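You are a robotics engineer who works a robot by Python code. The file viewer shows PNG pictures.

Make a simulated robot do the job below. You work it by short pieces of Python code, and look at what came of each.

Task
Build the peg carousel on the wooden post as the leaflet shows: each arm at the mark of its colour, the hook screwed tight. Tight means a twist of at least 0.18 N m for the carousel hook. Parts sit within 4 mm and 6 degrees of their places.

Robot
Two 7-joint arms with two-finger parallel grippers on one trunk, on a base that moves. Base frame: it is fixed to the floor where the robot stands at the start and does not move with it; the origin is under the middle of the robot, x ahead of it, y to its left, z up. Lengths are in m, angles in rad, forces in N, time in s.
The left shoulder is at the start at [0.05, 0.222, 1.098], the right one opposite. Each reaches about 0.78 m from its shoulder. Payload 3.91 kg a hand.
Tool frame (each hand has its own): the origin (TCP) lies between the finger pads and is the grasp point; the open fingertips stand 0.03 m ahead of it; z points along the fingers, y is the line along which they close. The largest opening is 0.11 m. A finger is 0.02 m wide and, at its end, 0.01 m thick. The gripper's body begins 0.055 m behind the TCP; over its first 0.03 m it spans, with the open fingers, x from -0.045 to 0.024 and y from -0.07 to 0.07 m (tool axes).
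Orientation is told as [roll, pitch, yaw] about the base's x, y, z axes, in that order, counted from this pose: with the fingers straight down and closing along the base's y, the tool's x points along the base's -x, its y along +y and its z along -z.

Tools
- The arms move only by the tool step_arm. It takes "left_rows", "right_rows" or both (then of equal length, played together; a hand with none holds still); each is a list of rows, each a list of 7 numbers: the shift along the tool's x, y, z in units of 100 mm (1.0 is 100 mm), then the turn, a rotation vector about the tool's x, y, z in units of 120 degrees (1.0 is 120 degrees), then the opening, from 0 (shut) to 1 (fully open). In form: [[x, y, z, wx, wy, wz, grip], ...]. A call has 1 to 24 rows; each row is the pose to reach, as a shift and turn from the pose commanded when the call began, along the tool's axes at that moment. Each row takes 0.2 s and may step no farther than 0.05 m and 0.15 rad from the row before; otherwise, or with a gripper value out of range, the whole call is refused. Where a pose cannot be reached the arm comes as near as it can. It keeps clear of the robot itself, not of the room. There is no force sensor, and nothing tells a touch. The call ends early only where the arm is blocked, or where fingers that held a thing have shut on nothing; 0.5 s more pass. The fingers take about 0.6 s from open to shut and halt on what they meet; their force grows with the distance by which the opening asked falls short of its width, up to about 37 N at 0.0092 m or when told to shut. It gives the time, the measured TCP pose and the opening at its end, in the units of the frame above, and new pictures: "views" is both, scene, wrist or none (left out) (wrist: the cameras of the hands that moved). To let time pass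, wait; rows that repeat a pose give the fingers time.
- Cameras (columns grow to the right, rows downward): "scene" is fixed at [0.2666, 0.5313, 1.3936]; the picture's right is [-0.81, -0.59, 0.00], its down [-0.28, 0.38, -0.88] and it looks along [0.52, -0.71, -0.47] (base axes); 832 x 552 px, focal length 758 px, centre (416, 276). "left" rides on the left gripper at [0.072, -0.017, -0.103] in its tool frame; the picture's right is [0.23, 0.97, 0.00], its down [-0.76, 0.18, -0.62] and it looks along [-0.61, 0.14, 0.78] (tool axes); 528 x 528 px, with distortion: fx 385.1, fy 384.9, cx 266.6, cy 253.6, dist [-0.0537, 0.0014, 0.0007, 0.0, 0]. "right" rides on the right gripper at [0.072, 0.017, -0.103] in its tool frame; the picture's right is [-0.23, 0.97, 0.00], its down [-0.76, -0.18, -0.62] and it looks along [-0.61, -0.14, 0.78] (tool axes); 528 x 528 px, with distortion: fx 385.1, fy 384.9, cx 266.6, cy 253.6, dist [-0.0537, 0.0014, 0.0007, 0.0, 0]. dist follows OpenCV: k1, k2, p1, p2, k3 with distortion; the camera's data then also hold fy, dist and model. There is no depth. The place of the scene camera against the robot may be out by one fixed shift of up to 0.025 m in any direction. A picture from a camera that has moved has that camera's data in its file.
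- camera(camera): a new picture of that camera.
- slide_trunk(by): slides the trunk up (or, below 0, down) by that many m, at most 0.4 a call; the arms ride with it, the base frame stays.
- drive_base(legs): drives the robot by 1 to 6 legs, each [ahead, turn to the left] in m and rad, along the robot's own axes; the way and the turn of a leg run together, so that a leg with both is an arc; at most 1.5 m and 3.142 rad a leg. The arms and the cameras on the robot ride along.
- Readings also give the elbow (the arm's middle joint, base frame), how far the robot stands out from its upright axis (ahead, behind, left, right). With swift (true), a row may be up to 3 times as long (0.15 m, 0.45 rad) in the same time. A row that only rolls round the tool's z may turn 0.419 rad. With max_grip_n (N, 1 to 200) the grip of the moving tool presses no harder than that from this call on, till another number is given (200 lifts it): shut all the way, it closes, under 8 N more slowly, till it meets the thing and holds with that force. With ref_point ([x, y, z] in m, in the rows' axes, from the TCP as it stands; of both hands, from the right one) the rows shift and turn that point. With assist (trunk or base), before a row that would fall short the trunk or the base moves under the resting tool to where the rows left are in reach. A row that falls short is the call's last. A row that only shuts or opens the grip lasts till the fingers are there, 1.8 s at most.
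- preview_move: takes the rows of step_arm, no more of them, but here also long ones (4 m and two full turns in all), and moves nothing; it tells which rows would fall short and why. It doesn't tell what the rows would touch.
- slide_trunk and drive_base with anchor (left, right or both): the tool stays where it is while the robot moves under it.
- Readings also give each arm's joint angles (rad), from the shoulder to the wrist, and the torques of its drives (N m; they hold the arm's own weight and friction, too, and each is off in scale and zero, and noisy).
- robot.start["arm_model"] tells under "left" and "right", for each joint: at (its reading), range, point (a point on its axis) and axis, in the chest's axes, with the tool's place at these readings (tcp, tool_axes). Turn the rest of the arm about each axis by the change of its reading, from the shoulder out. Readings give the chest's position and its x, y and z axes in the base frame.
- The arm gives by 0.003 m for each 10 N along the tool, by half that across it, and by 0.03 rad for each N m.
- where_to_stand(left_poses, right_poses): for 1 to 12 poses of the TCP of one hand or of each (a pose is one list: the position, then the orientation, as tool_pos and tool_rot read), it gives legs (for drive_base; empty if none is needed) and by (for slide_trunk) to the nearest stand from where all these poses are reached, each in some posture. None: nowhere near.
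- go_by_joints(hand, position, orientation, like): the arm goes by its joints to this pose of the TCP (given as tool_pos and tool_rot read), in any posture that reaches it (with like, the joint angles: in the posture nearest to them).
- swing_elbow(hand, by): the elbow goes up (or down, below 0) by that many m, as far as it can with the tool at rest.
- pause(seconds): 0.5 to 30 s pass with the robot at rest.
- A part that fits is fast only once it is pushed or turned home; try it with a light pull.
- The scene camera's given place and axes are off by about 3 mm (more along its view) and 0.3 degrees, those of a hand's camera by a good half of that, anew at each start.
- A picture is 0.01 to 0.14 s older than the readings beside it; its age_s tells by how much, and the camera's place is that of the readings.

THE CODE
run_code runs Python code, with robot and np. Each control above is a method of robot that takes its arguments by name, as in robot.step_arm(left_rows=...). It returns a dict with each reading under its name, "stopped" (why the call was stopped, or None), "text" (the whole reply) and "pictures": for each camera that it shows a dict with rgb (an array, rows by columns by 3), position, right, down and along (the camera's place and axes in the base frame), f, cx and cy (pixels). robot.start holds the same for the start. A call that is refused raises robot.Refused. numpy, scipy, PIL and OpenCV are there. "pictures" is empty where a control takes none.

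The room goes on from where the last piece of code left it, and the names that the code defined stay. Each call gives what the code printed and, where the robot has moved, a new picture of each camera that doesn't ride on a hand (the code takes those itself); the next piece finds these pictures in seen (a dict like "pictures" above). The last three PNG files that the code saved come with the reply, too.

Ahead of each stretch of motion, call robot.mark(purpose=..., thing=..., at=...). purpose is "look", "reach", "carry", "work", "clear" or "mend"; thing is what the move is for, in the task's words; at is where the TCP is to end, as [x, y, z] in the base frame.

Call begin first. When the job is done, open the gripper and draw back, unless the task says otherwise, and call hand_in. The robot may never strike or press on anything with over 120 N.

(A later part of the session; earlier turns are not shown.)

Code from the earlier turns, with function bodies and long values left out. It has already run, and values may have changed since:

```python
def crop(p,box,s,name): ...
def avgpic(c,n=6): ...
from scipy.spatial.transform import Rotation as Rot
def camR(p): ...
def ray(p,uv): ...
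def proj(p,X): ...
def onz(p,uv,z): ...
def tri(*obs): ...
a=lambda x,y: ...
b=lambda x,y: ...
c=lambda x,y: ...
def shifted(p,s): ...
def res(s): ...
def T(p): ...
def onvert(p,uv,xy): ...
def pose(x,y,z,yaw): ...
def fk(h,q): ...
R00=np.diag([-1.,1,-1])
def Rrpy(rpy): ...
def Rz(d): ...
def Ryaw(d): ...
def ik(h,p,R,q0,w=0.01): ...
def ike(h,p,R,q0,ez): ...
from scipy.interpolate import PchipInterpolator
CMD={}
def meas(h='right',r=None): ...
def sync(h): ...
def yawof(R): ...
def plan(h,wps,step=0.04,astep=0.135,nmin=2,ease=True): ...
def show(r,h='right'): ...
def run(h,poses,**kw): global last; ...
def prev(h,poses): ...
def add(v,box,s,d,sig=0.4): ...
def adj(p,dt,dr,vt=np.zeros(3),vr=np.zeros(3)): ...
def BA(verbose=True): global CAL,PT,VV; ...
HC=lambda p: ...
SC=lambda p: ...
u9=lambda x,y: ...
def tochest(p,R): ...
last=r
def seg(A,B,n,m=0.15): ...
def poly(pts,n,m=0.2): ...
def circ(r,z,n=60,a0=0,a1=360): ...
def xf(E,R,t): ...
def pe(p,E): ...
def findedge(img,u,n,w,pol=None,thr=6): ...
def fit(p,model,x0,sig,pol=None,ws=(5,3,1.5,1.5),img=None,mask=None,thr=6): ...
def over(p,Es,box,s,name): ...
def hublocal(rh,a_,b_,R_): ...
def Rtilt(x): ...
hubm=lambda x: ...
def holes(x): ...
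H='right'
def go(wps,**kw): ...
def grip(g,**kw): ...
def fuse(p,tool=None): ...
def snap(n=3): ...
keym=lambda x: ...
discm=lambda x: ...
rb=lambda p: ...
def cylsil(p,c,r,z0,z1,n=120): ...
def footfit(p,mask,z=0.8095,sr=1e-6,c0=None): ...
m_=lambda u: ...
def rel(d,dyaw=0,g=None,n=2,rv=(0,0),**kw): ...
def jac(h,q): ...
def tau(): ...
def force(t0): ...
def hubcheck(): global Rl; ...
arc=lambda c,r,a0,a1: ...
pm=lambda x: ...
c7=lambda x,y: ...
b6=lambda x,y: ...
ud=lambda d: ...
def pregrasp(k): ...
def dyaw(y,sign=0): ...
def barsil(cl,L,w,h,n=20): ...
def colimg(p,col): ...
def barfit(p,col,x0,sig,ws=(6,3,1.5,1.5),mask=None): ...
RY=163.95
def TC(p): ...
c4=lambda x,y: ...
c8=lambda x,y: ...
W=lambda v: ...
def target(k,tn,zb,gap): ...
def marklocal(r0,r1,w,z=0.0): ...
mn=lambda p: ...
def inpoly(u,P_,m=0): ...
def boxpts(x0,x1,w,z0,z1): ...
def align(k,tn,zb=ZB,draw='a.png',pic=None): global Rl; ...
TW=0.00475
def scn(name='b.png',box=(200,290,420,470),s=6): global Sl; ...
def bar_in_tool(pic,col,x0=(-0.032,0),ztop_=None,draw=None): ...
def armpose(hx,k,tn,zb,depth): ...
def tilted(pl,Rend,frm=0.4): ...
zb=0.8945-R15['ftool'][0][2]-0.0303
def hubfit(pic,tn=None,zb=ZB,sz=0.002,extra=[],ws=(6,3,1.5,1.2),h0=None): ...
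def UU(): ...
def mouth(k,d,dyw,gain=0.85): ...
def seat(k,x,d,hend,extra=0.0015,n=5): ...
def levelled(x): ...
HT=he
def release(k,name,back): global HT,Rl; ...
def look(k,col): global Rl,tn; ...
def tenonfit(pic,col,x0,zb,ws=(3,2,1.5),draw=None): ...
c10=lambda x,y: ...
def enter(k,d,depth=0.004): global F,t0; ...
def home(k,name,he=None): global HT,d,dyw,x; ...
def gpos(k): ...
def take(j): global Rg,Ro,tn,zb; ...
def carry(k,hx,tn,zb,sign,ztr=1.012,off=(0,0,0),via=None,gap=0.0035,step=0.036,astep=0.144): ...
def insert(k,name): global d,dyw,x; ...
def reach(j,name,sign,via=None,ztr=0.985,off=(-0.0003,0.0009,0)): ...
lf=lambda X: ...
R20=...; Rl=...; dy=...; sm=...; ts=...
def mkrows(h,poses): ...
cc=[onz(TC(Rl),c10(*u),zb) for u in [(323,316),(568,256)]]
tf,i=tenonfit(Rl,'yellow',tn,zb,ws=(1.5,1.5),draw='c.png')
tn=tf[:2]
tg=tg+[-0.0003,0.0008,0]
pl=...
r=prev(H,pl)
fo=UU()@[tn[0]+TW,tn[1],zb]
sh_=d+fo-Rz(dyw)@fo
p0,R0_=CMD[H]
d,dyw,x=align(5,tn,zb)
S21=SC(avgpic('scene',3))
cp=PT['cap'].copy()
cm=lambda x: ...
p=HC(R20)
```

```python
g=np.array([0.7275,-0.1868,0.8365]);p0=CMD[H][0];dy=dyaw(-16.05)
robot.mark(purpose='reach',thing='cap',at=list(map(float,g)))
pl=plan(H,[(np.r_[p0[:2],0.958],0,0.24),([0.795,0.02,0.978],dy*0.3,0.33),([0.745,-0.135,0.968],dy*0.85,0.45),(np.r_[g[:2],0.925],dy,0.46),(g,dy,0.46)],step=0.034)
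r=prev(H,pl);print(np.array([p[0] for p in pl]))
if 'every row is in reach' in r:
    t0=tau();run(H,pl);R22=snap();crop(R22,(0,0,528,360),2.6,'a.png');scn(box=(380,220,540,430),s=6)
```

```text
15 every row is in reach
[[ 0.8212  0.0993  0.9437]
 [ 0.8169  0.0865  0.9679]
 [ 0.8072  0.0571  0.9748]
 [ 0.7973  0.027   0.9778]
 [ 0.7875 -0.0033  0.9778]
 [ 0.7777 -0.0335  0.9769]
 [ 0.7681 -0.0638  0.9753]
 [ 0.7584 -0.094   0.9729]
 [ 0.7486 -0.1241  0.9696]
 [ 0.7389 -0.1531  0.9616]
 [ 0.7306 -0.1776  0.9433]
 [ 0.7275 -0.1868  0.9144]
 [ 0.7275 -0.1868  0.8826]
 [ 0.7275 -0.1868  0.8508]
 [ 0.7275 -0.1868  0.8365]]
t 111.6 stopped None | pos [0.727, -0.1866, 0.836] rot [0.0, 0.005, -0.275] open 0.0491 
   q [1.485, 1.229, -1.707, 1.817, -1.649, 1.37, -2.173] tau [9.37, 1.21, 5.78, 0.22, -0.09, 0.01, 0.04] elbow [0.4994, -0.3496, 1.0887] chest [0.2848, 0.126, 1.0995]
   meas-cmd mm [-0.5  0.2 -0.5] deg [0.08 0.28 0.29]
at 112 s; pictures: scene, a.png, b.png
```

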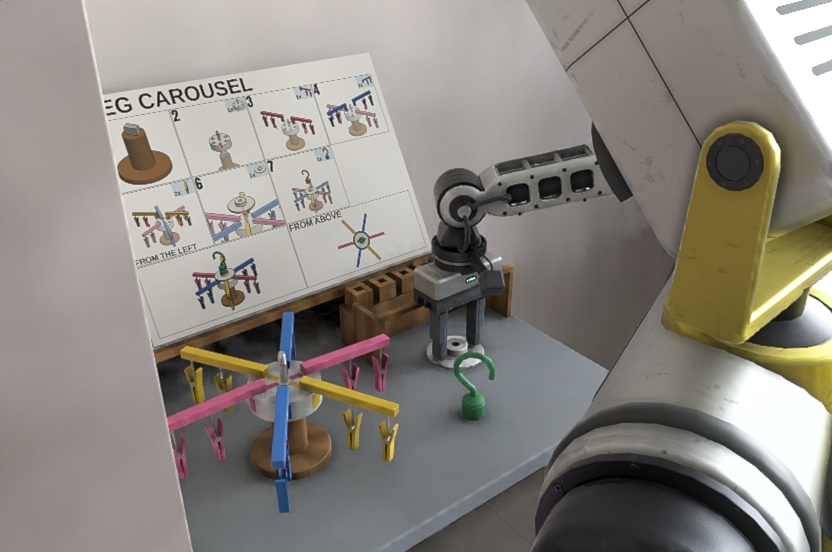

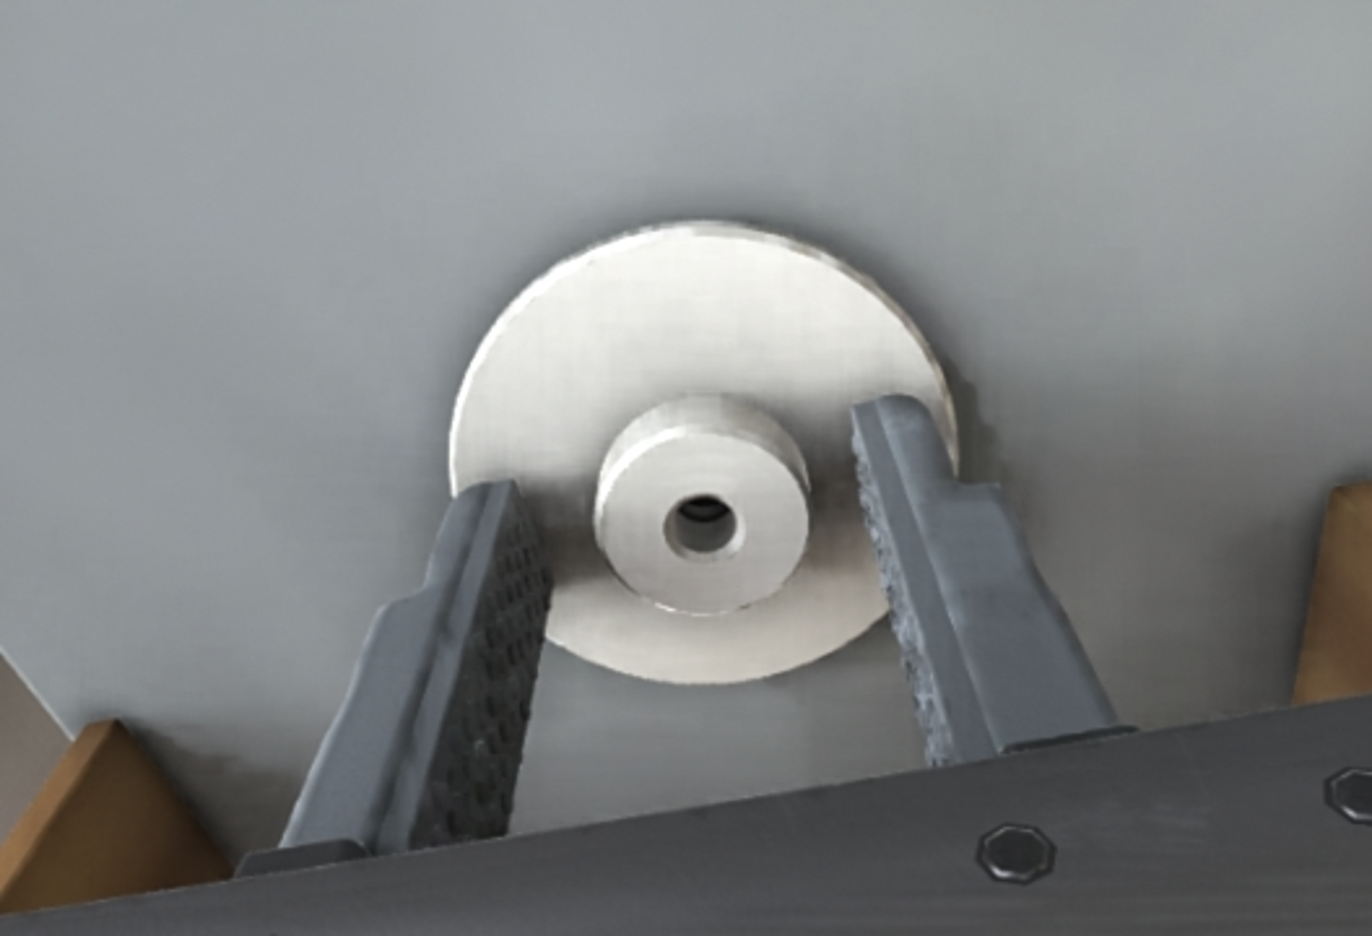

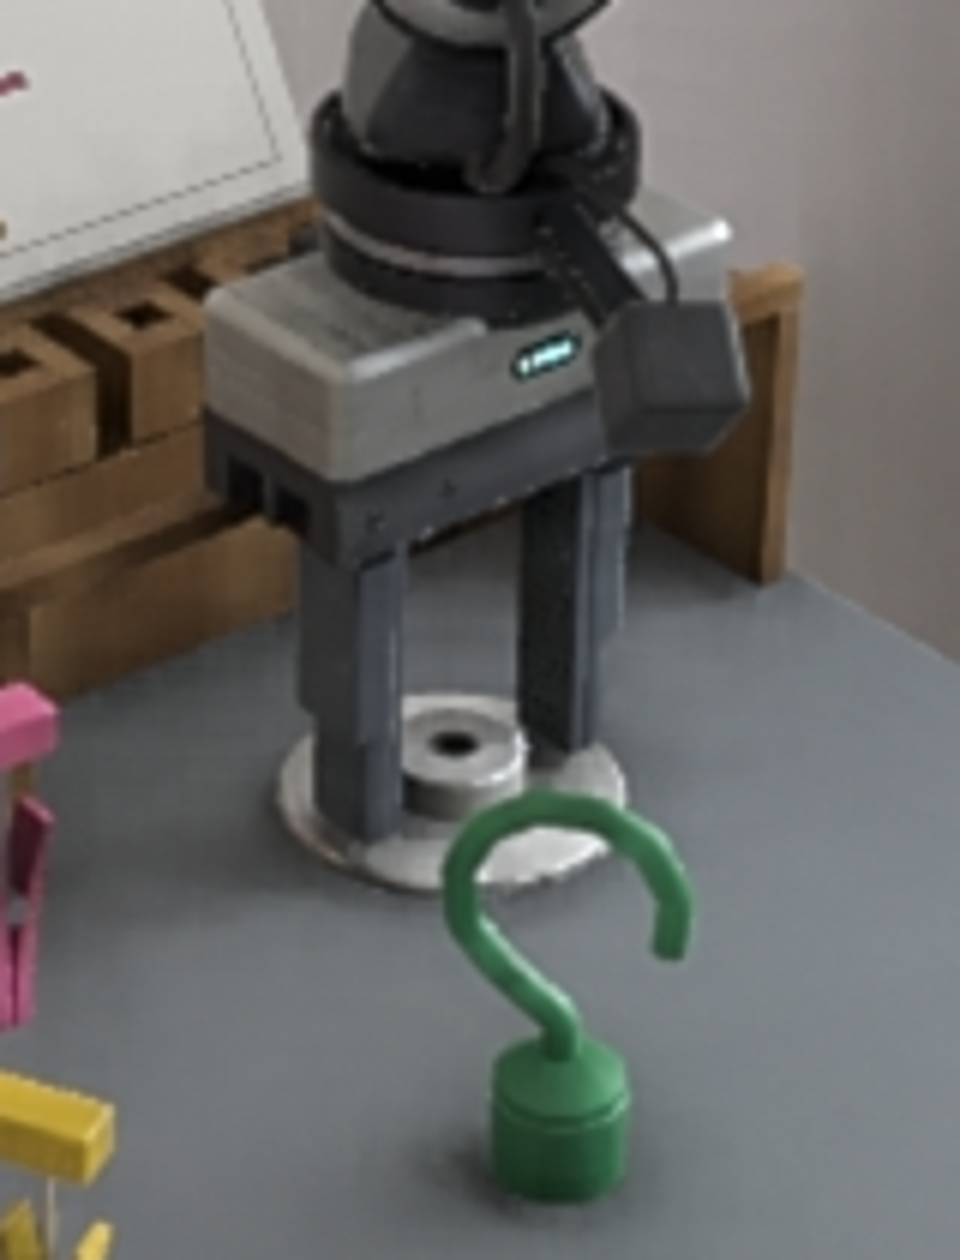

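```python
grip(0);R23=snap()
zc=0.7995-(R23['ftool'][0][2]+CMD[H][0][2])/2;print('cap bottom in tool',zc)
def capfit(pic,x0,draw=None):
    p=TC(pic)
    def m(x):
        c_=np.array([x[0],x[1],zc])
        return xf(np.vstack([circ(x[2],0.0005,40,115,240),circ(x[2],x[5],20,-35,15),circ(x[3],x[4],30,-60,40)]),np.eye(3),c_)
    x,i=fit(p,m,[x0[0],x0[1],0.0389,0.0157,0.0147,0.0035],[.003,.003,.0003,.0003,.001,.0003],None,ws=(4,2,1.5),thr=2)
    if draw: over(p,[m(x),xf(circ(0.0055,0.0152,30),np.eye(3),np.array([x[0],x[1],zc]))],(160,70,380,280),5,draw)
    return x,i
cf,i=capfit(R23,(0.001,0),'c.png');print(cf*1000,i)
if 0.028<last['right_opening']<0.034:
    cap_t=np.array([cf[0],cf[1],zc]);ST=np.array([0.7686,0.0873,0.934])
    tg=ST+[0,0,0.004]-UU()@cap_t+[-0.0003,0.0006,0];p0=CMD[H][0];back=ud(RY)
    robot.mark(purpose='carry',thing='cap',at=[float(tg[0]),float(tg[1]),float(0.909-zc)])
    pl=plan(H,[(p0+[0,0,0.012]+0.003*back,0,0),(p0+[0,0,0.05]+0.032*back,0,0),(p0+[0,0.006,0.115]+0.032*back,0,0),([0.722,-0.09,0.982],0,0),(tg+[-0.006,-0.025,0.014],0,0),(tg,0,0)],step=0.03)
    r=prev(H,pl);print(np.array([p[0] for p in pl]))
    if 'every row is in reach' in r:
        run(H,pl);R24=snap();crop(R24,(100,0,440,300),4,'a.png');scn(box=(190,270,390,480),s=6)
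```

```text
t 112.1 stopped None | pos [0.7267, -0.1867, 0.8385] rot [0.0, 0.003, -0.275] open 0.0308 
   q [1.489, 1.229, -1.707, 1.817, -1.648, 1.372, -2.173] tau [8.53, 0.81, 5.86, -0.33, -0.02, -0.03, -0.02] elbow [0.4978, -0.3504, 1.0867] chest [0.2847, 0.1261, 1.099]
   meas-cmd mm [-0.8  0.1  2. ] deg [0.05 0.17 0.29]
cap bottom in tool -0.03803240728243373
[ 2.3782 -0.3642 39.8287 16.6077 11.1594  0.9019] {'n': 88, 'N': 90, 'rms': 0.15}
15 every row is in reach
[[ 0.7231 -0.1856  0.8518]
 [ 0.7036 -0.1808  0.8728]
 [ 0.6967 -0.1766  0.8997]
 [ 0.6967 -0.1748  0.9288]
 [ 0.6974 -0.1686  0.9567]
 [ 0.705  -0.1441  0.9701]
 [ 0.7137 -0.1173  0.9775]
 [ 0.7221 -0.0897  0.982 ]
 [ 0.7296 -0.0616  0.9846]
 [ 0.7367 -0.0334  0.9867]
 [ 0.7436 -0.0051  0.9883]
 [ 0.7504  0.0233  0.9894]
 [ 0.7572  0.0517  0.99  ]
 [ 0.7636  0.0786  0.9837]
 [ 0.7661  0.0889  0.976 ]]
t 115.5 stopped None | pos [0.7652, 0.0864, 0.9762] rot [0.0, 0.0, -0.277] open 0.0308 
   q [1.731, 0.435, -1.573, 1.52, -1.429, 1.642, -1.679] tau [13.32, 0.8, 6.21, -0.91, -0.07, -0.07, -0.01] elbow [0.6412, -0.1711, 1.144] chest [0.2845, 0.1256, 1.0988]
   meas-cmd mm [-0.92 -2.51  0.17] deg [-0.   -0.    0.18]
at 116 s; pictures: scene, c.png, a.png, b.png
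```

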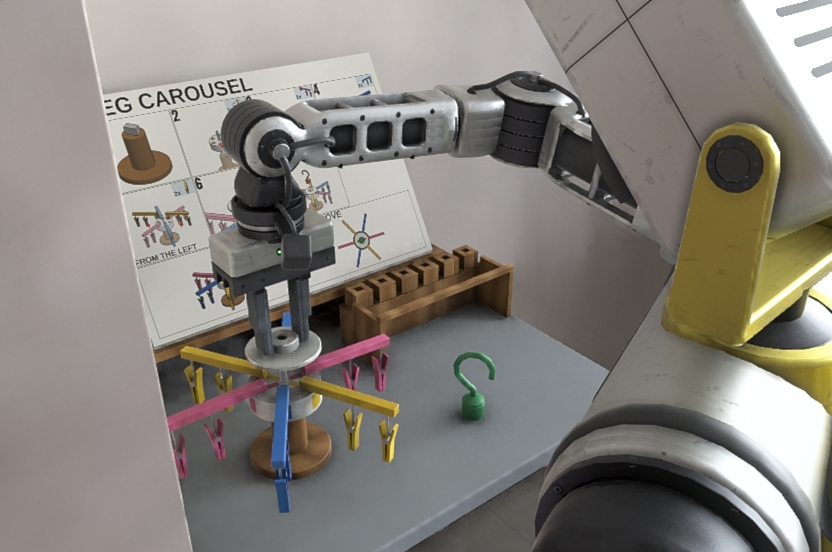

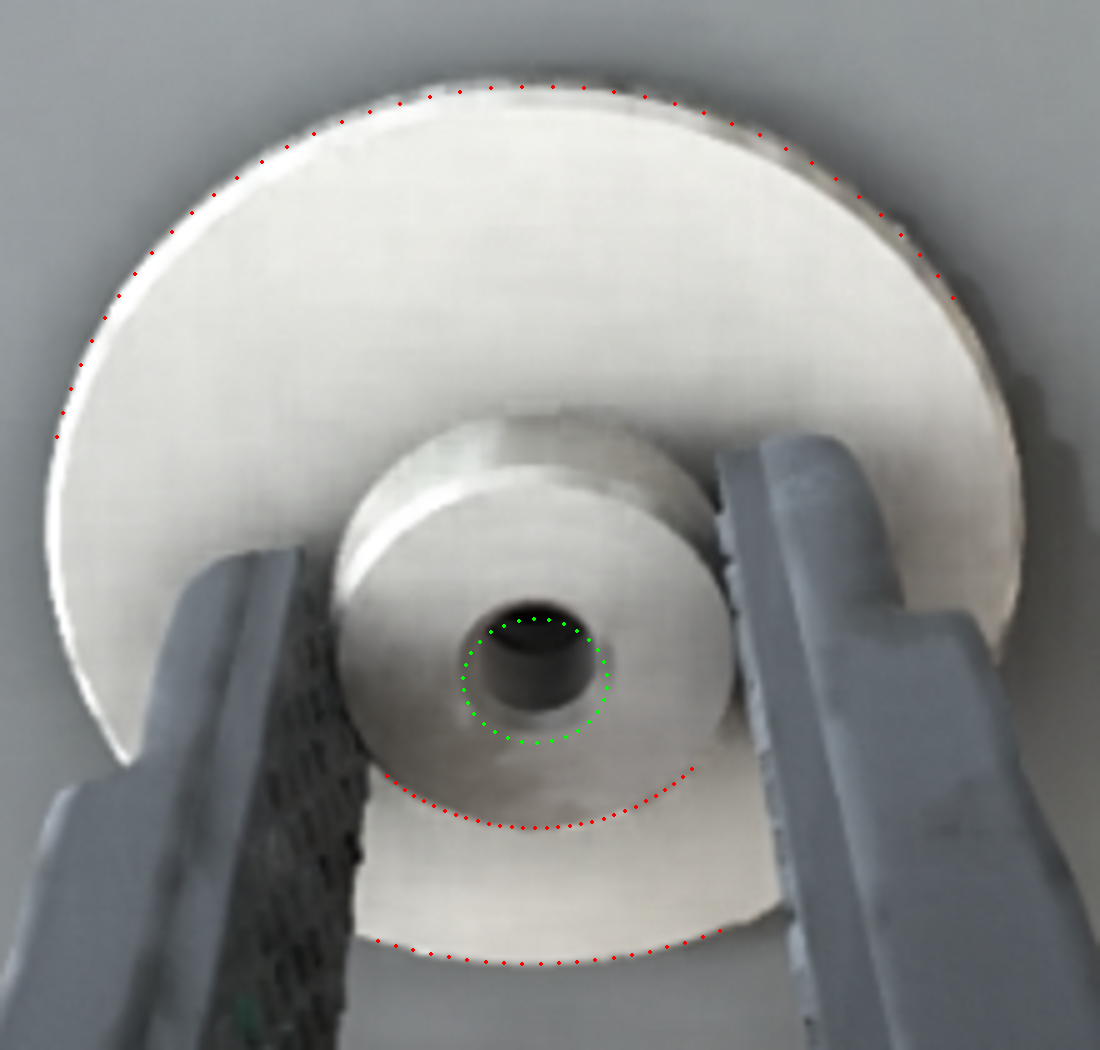

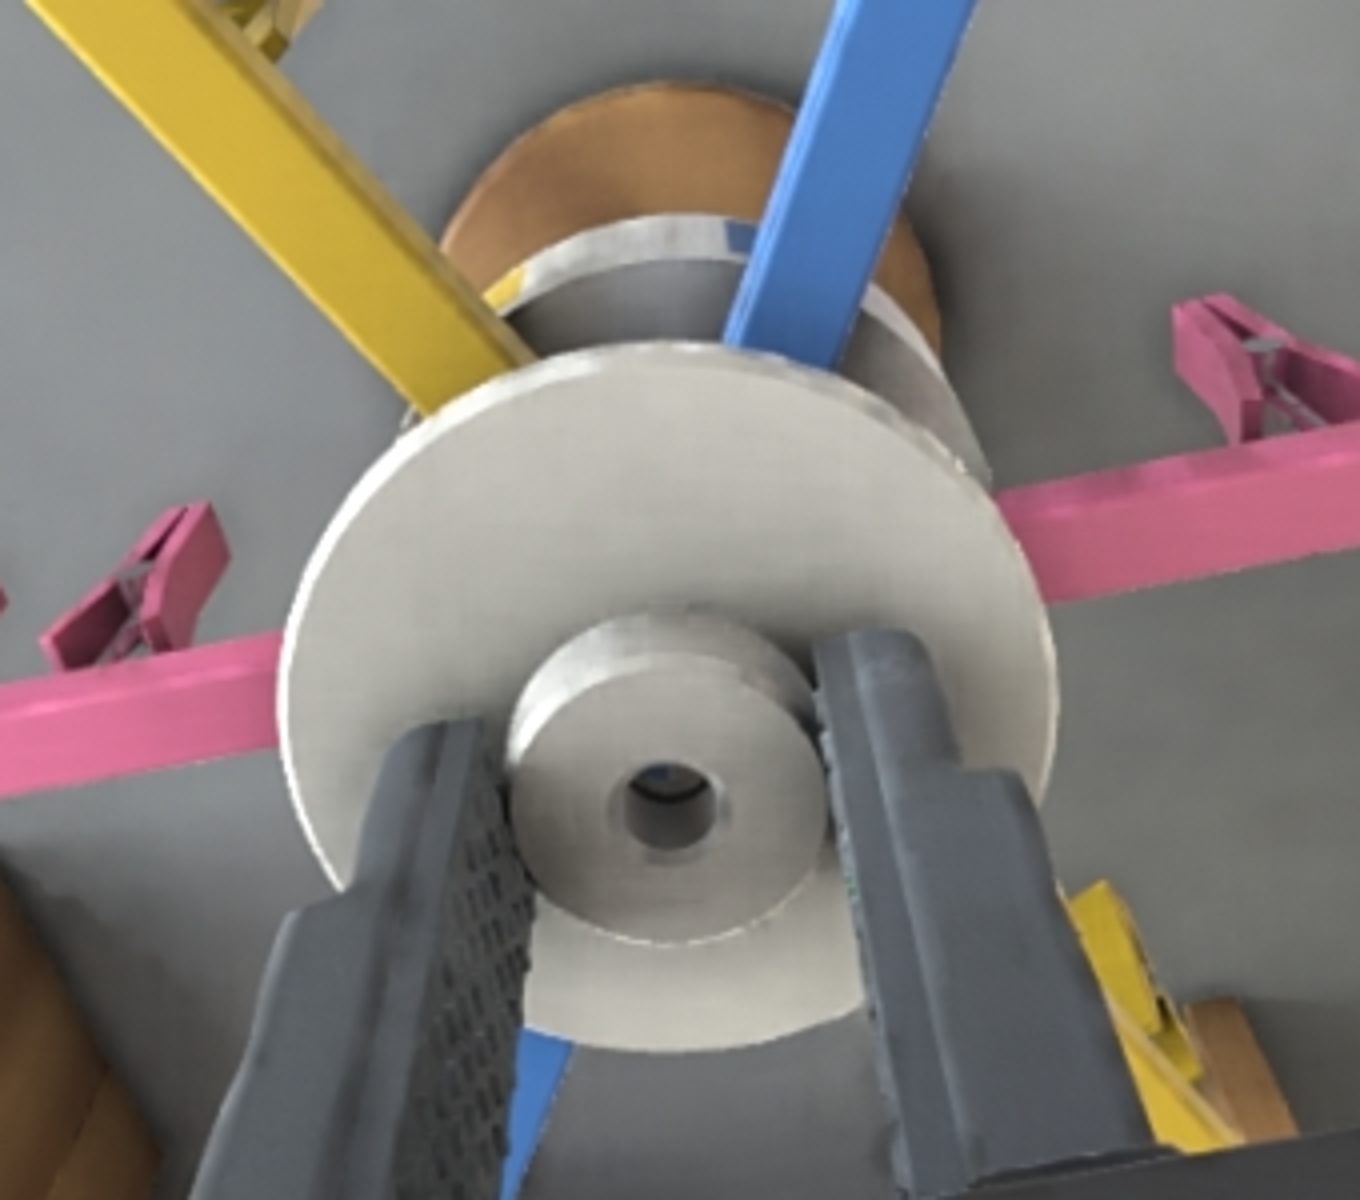

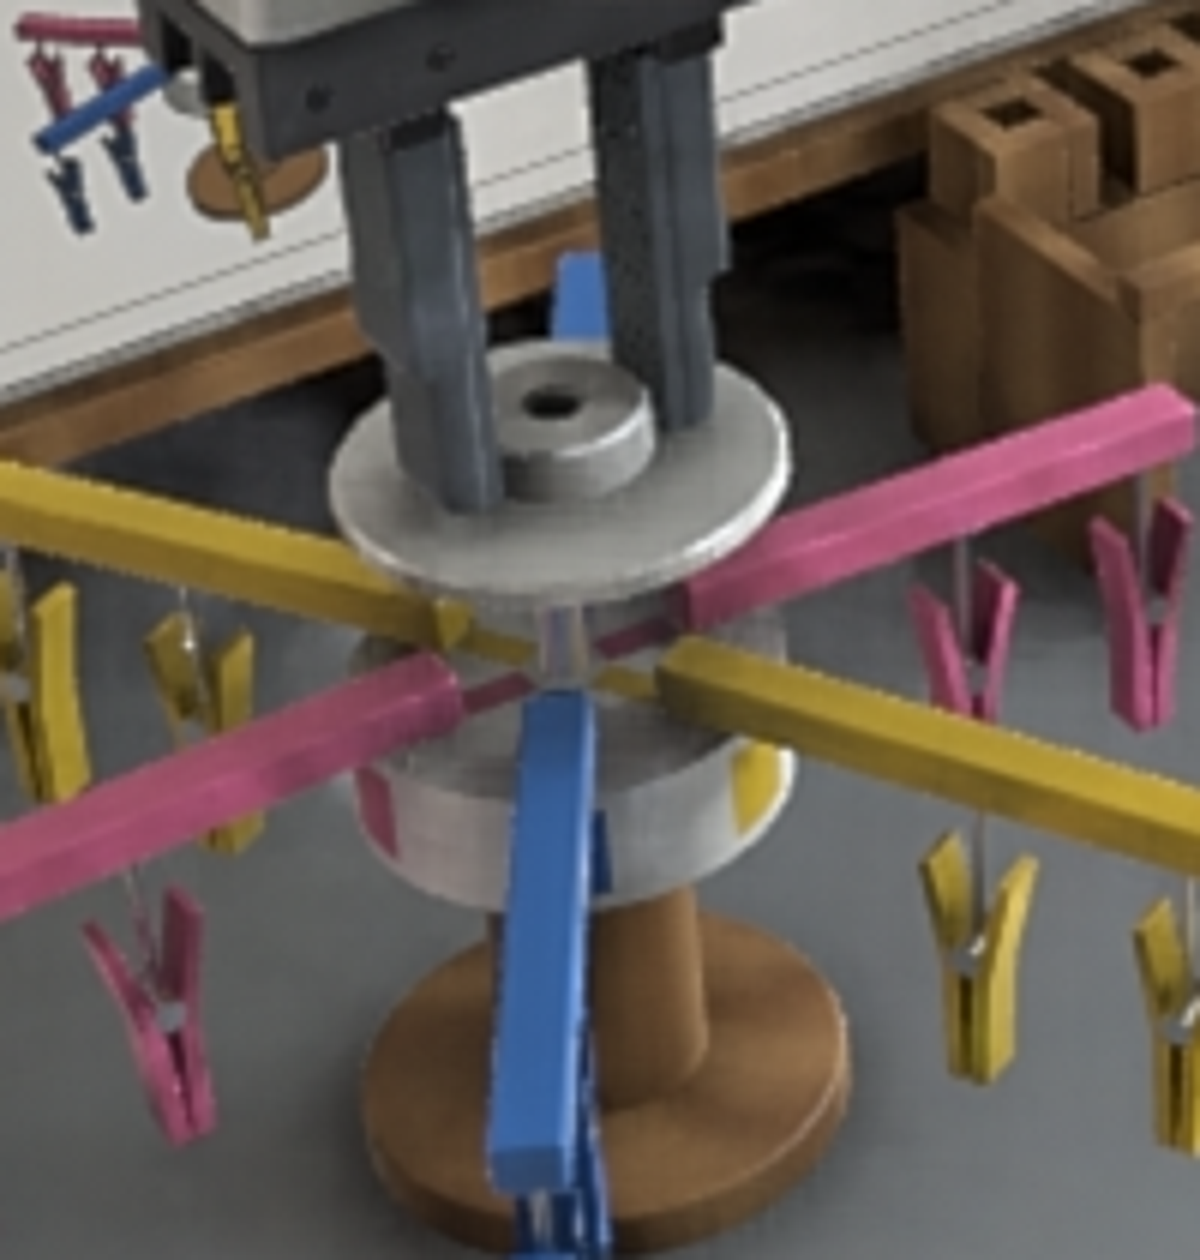

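```python
def capfit(pic,x0,draw=None):
    p=TC(pic)
    def m(x): return xf(np.vstack([circ(0.039,0.0005,40,110,245),circ(0.039,0.003,20,-35,15),circ(0.0157,x[3],30,-60,40)]),np.eye(3),x[:3])
    x,i=fit(p,m,[*x0,0.0145],[.003,.003,.003,.002],None,ws=(3,2,1.5),thr=2)
    if draw: over(p,[m(x),xf(circ(0.0057,x[3]+0.0005,30),np.eye(3),x[:3])],(160,70,380,280),5,draw)
    return x,i
for pp in (R23,R24): cf,i=capfit(pp,(0.0008,0,-0.0355),'c.png');print(cf*1000,i)
s=SC(Sl);X,e=tri((s,(190+551/6,270+403/6)),(HC(R24),(100+670/4,811/4)));tp,tR=R24['ftool'];print('hole top',X,e,(tR@R00).T@(X-tp))
def rimfit(pic,occ,draw=None,bottom=True):
    p=HC(pic);Rh=Rtilt(HT[3:6]);a0=np.degrees(np.arctan2(*(p['position']-HT[:3])[1::-1]))
    occ=occ+[proj(p,HT[:3]+boxpts(.022,.07,.006,0,.0105)@(Rh@Rz(60*k)).T) for k in range(6)]
    mask=lambda u:~np.any([inpoly(u,o,3) for o in occ],0)
    m=lambda x:xf(np.vstack([circ(0.0389,0,90,a0-80,a0+80),circ(0.0389,-0.0245,60,a0-50,a0+50)]),np.eye(3),x[:3])
    x,i=fit(p,m,np.r_[HT[:2],0.8985],[.004,.004,.0004],None,ws=(4,2,1.5),mask=mask,thr=4)
    if draw: over(p,[m(x)],(180,10,370,140),7,draw)
    return x,i
def capalign(pic=None):
    global Rl
    Rl=pic or snap();tp,tR=Rl['ftool'];U=tR@R00;cb=tp+U@cap_t
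    x,i=rimfit(Rl,[proj(HC(Rl),xf(circ(0.039,0,40),U,cb)[:,:3])],'a.png')
    d=x+[0,0,0.035]-cb;print('hub',x,i,'stud-cap mm',(d*1000).round(2),'cap',cb,'tool-cmd',((tp-CMD[H][0])*1000).round(2));return d
cap_t=cf[:3].copy();d=capalign(R24)
print('scene: cap hole',onvert(s,(190+551/6,270+403/6),HT),'stud',onvert(s,(190+561/6,270+640/6),HT))
```

```text
[  1.4153  -0.4343 -37.9502  13.5747] {'n': 82, 'N': 90, 'rms': 0.206}
[  0.662    0.0027 -36.897   13.4075] {'n': 90, 'N': 90, 'rms': 0.133}
hole top [0.7659 0.087  0.9547] [0.0003, 0.0003] [ 0.0006  0.0005 -0.0222]
hub [0.7688 0.0876 0.8988] {'n': 76, 'N': 150, 'rms': 0.12} stud-cap mm [ 2.87  1.06 -6.23] cap [0.7659 0.0865 0.94  ] tool-cmd [-0.85 -2.19  0.87]
scene: cap hole [0.7676 0.0859 0.9536] stud [0.7692 0.0876 0.904 ]
at 116 s; pictures: c.png, a.png
```

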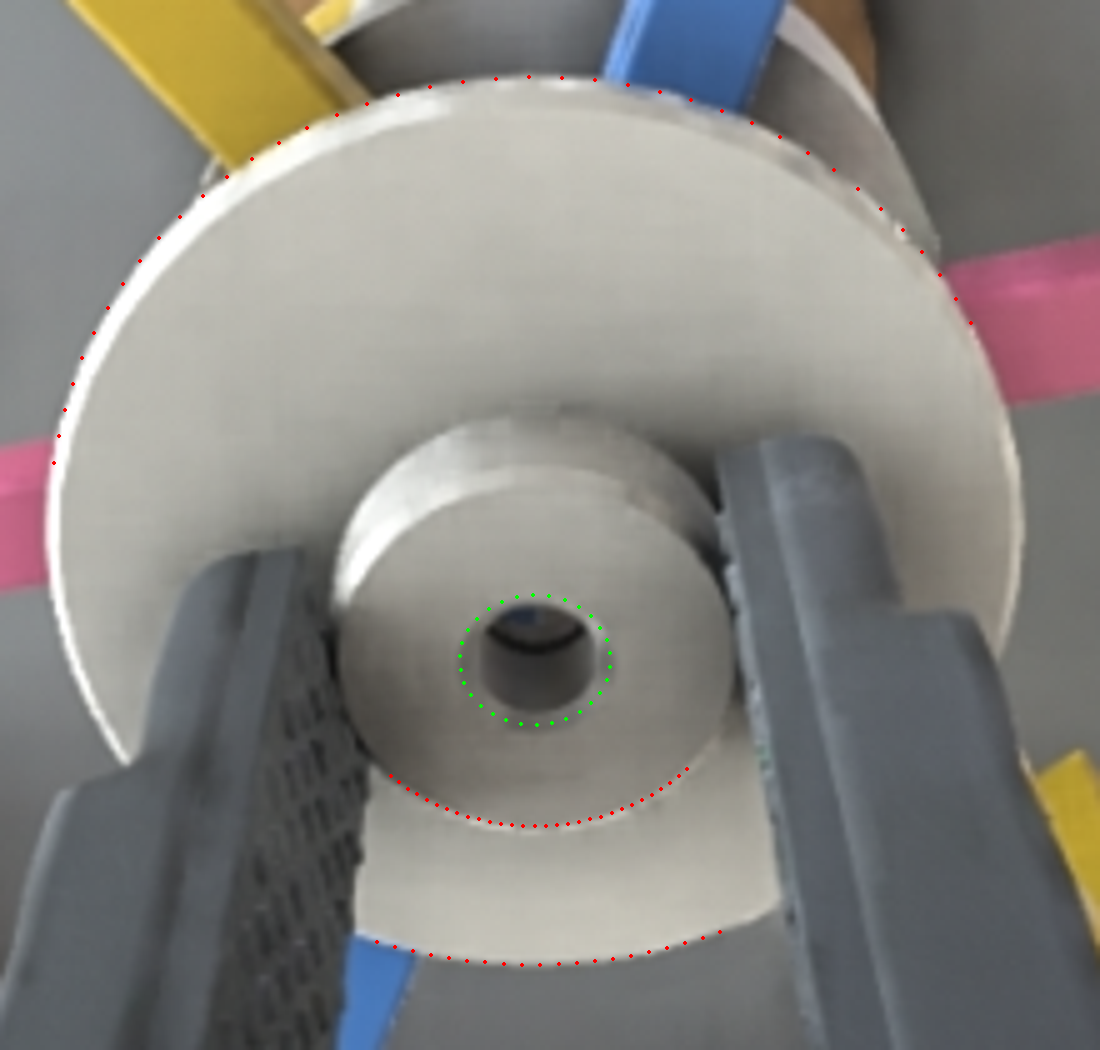

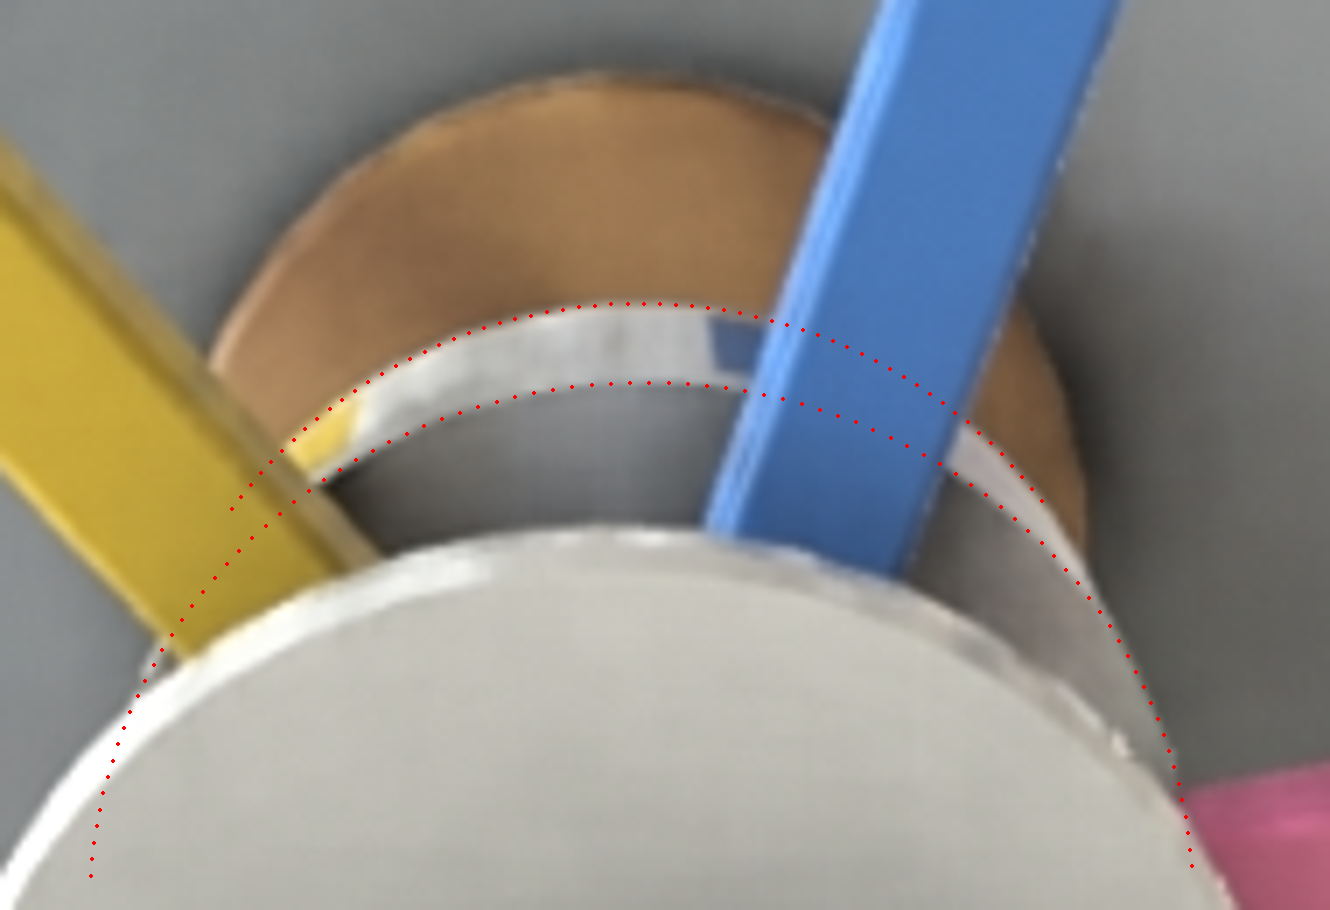

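```python
cap_t=np.array([0.00065,0.0002,-0.0367])
rel([0.0028,0.0009,-0.0045]);d=capalign();t0=tau()
if np.hypot(*d[:2])<0.0012:
    p0,R0_=CMD[H];run(H,[(p0+[d[0]*0.9,d[1]*0.9,z],R0_,0) for z in (d[2],d[2]-0.006)]);F=force(t0);print(F);d=capalign()
crop(Rl,(100,0,440,300),3.5,'c.png');scn(box=(190,270,390,480),s=5)
```

```text
t 116.2 stopped None | pos [0.7691, 0.0881, 0.9722] rot [0.0, 0.0, -0.277] open 0.0308 
   q [1.721, 0.429, -1.578, 1.506, -1.438, 1.635, -1.688] tau [13.64, 0.08, 6.14, -1.15, -0.05, -0.07, 0.0] elbow [0.6393, -0.1688, 1.1423] chest [0.2846, 0.1256, 1.0988]
   meas-cmd mm [ 0.18 -1.71  0.67] deg [-0.   -0.    0.18]
hub [0.7691 0.0878 0.8993] {'n': 82, 'N': 150, 'rms': 0.114} stud-cap mm [-0.42 -0.12 -0.89] cap [0.7695 0.0879 0.9352] tool-cmd [-0.1  -1.97  0.37]
t 117.0 stopped None | pos [0.7689, 0.0885, 0.9649] rot [0.0, 0.0, -0.277] open 0.0308 
   q [1.71, 0.429, -1.583, 1.511, -1.447, 1.623, -1.684] tau [13.48, -0.19, 6.08, -0.86, -0.07, -0.07, 0.06] elbow [0.6383, -0.169, 1.1381] chest [0.2845, 0.1256, 1.0988]
   meas-cmd mm [ 0.36 -1.2   0.26] deg [-0.   -0.    0.18]
[-0.92  0.4  -0.39 -0.07 -0.17 -0.06]
hub [0.7692 0.0877 0.8989] {'n': 74, 'N': 150, 'rms': 0.112} stud-cap mm [-0.09 -0.91  5.25] cap [0.7693 0.0886 0.9286] tool-cmd [ 0.07 -1.16  0.71]
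at 117 s; pictures: scene, a.png, c.png, b.png
```

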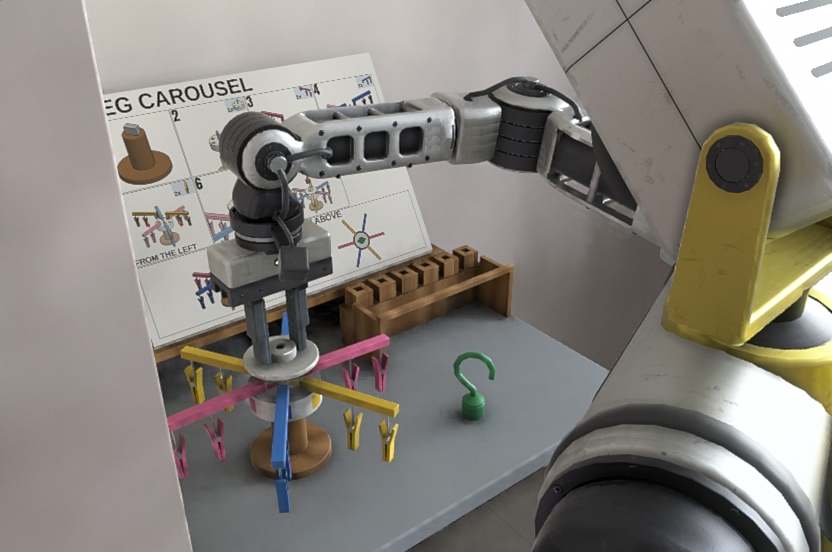

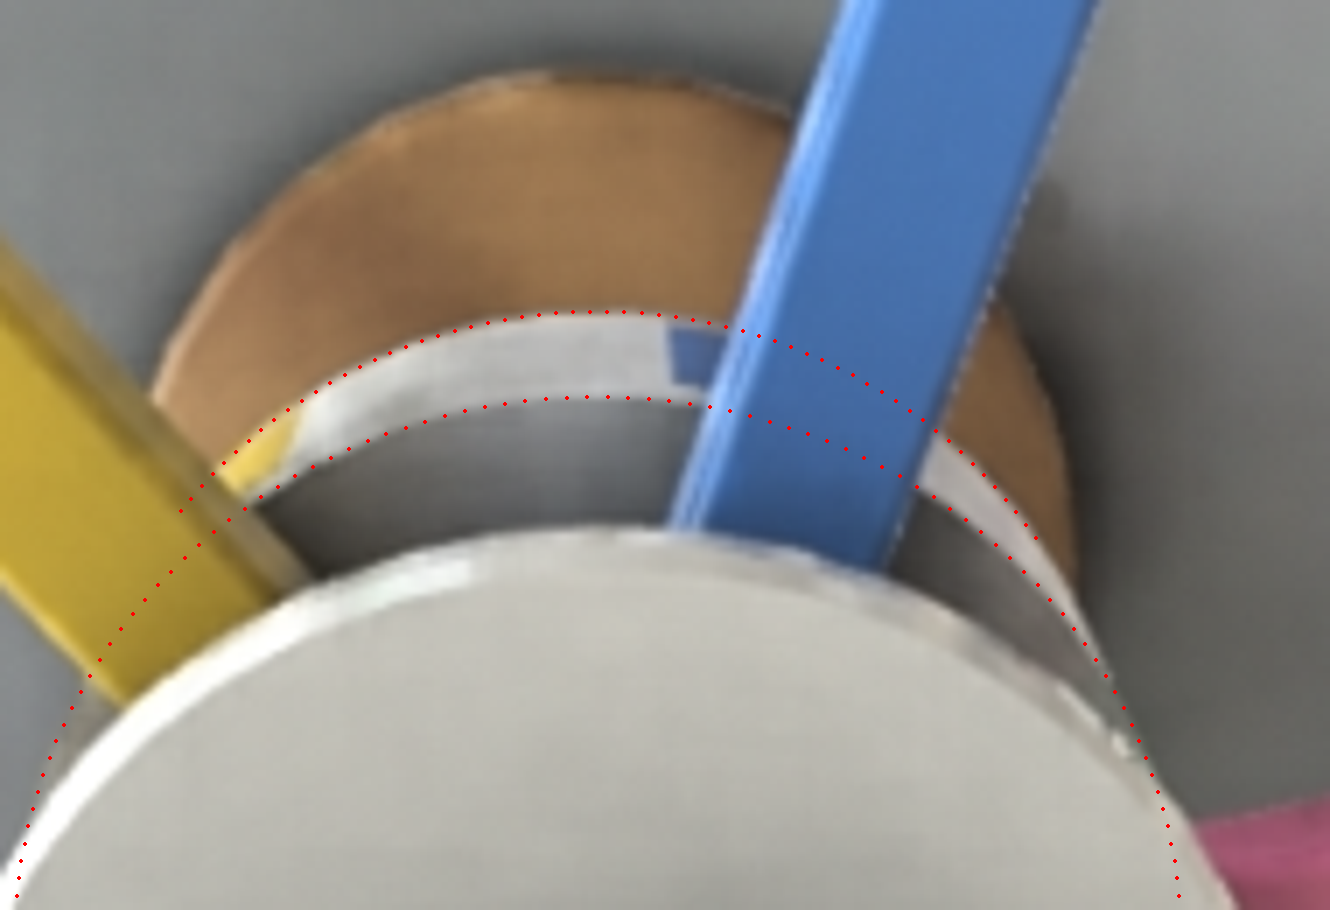

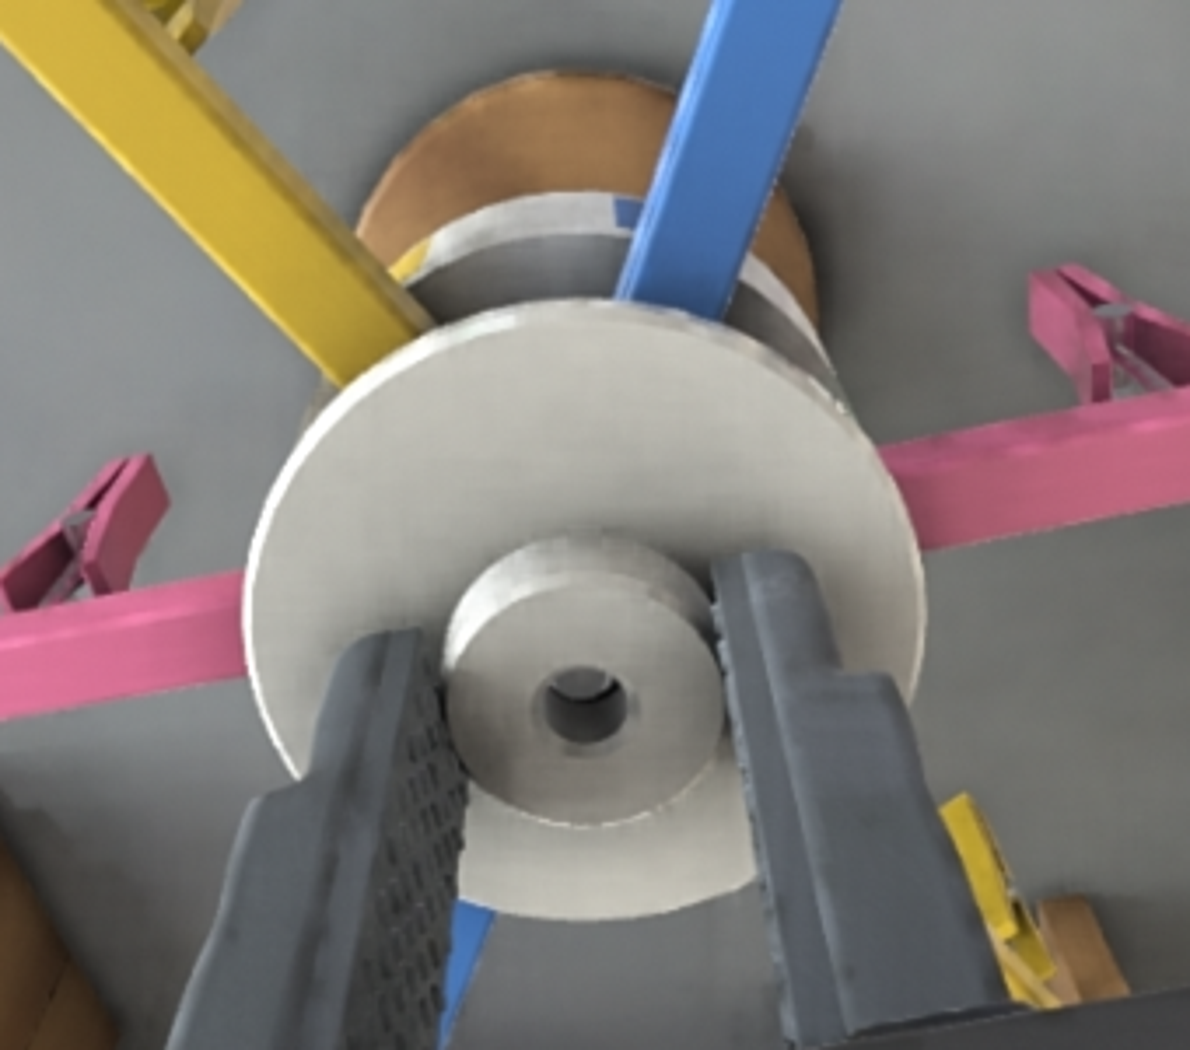

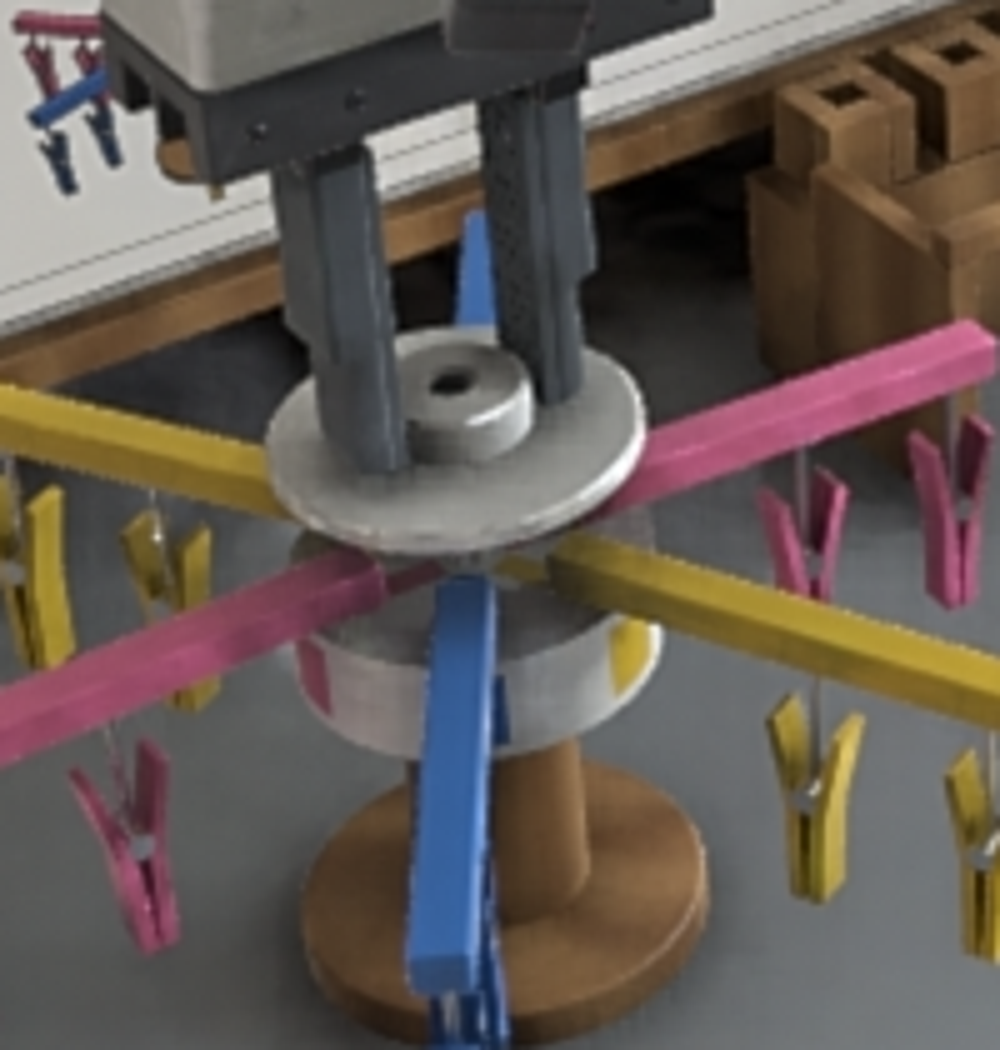

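```python
p0,R0_=CMD[H]
robot.mark(purpose='work',thing='cap, pressed down on the arms',at=list(map(float,p0+[0,-0.0005,-0.02])))
run(H,[(p0+[0,-0.0005,z],R0_,0) for z in (-0.005,-0.012,-0.018,-0.022,-0.0245)]);F=force(t0);print(F);d=capalign()
crop(Rl,(100,0,440,300),4,'c.png');scn(box=(190,270,390,480),s=6)
```

```text
t 118.1 stopped None | pos [0.7677, 0.0881, 0.946] rot [0.003, -0.002, -0.279] open 0.0308 
   q [1.677, 0.433, -1.597, 1.52, -1.475, 1.59, -1.682] tau [8.76, 0.64, 2.96, -1.16, -0.29, -0.23, -0.04] elbow [0.6423, -0.1707, 1.1254] chest [0.2845, 0.1261, 1.0992]
   meas-cmd mm [-0.84 -1.1   5.86] deg [ 0.13 -0.16  0.06]
[  1.1   -0.92 -11.25   0.25  -0.06   0.04]
hub [0.7692 0.0868 0.8983] {'n': 58, 'N': 150, 'rms': 0.116} stud-cap mm [ 0.08 -1.04 23.74] cap [0.7691 0.0878 0.9096] tool-cmd [-0.25 -1.52  6.16]
at 118 s; pictures: scene, a.png, c.png, b.png
```

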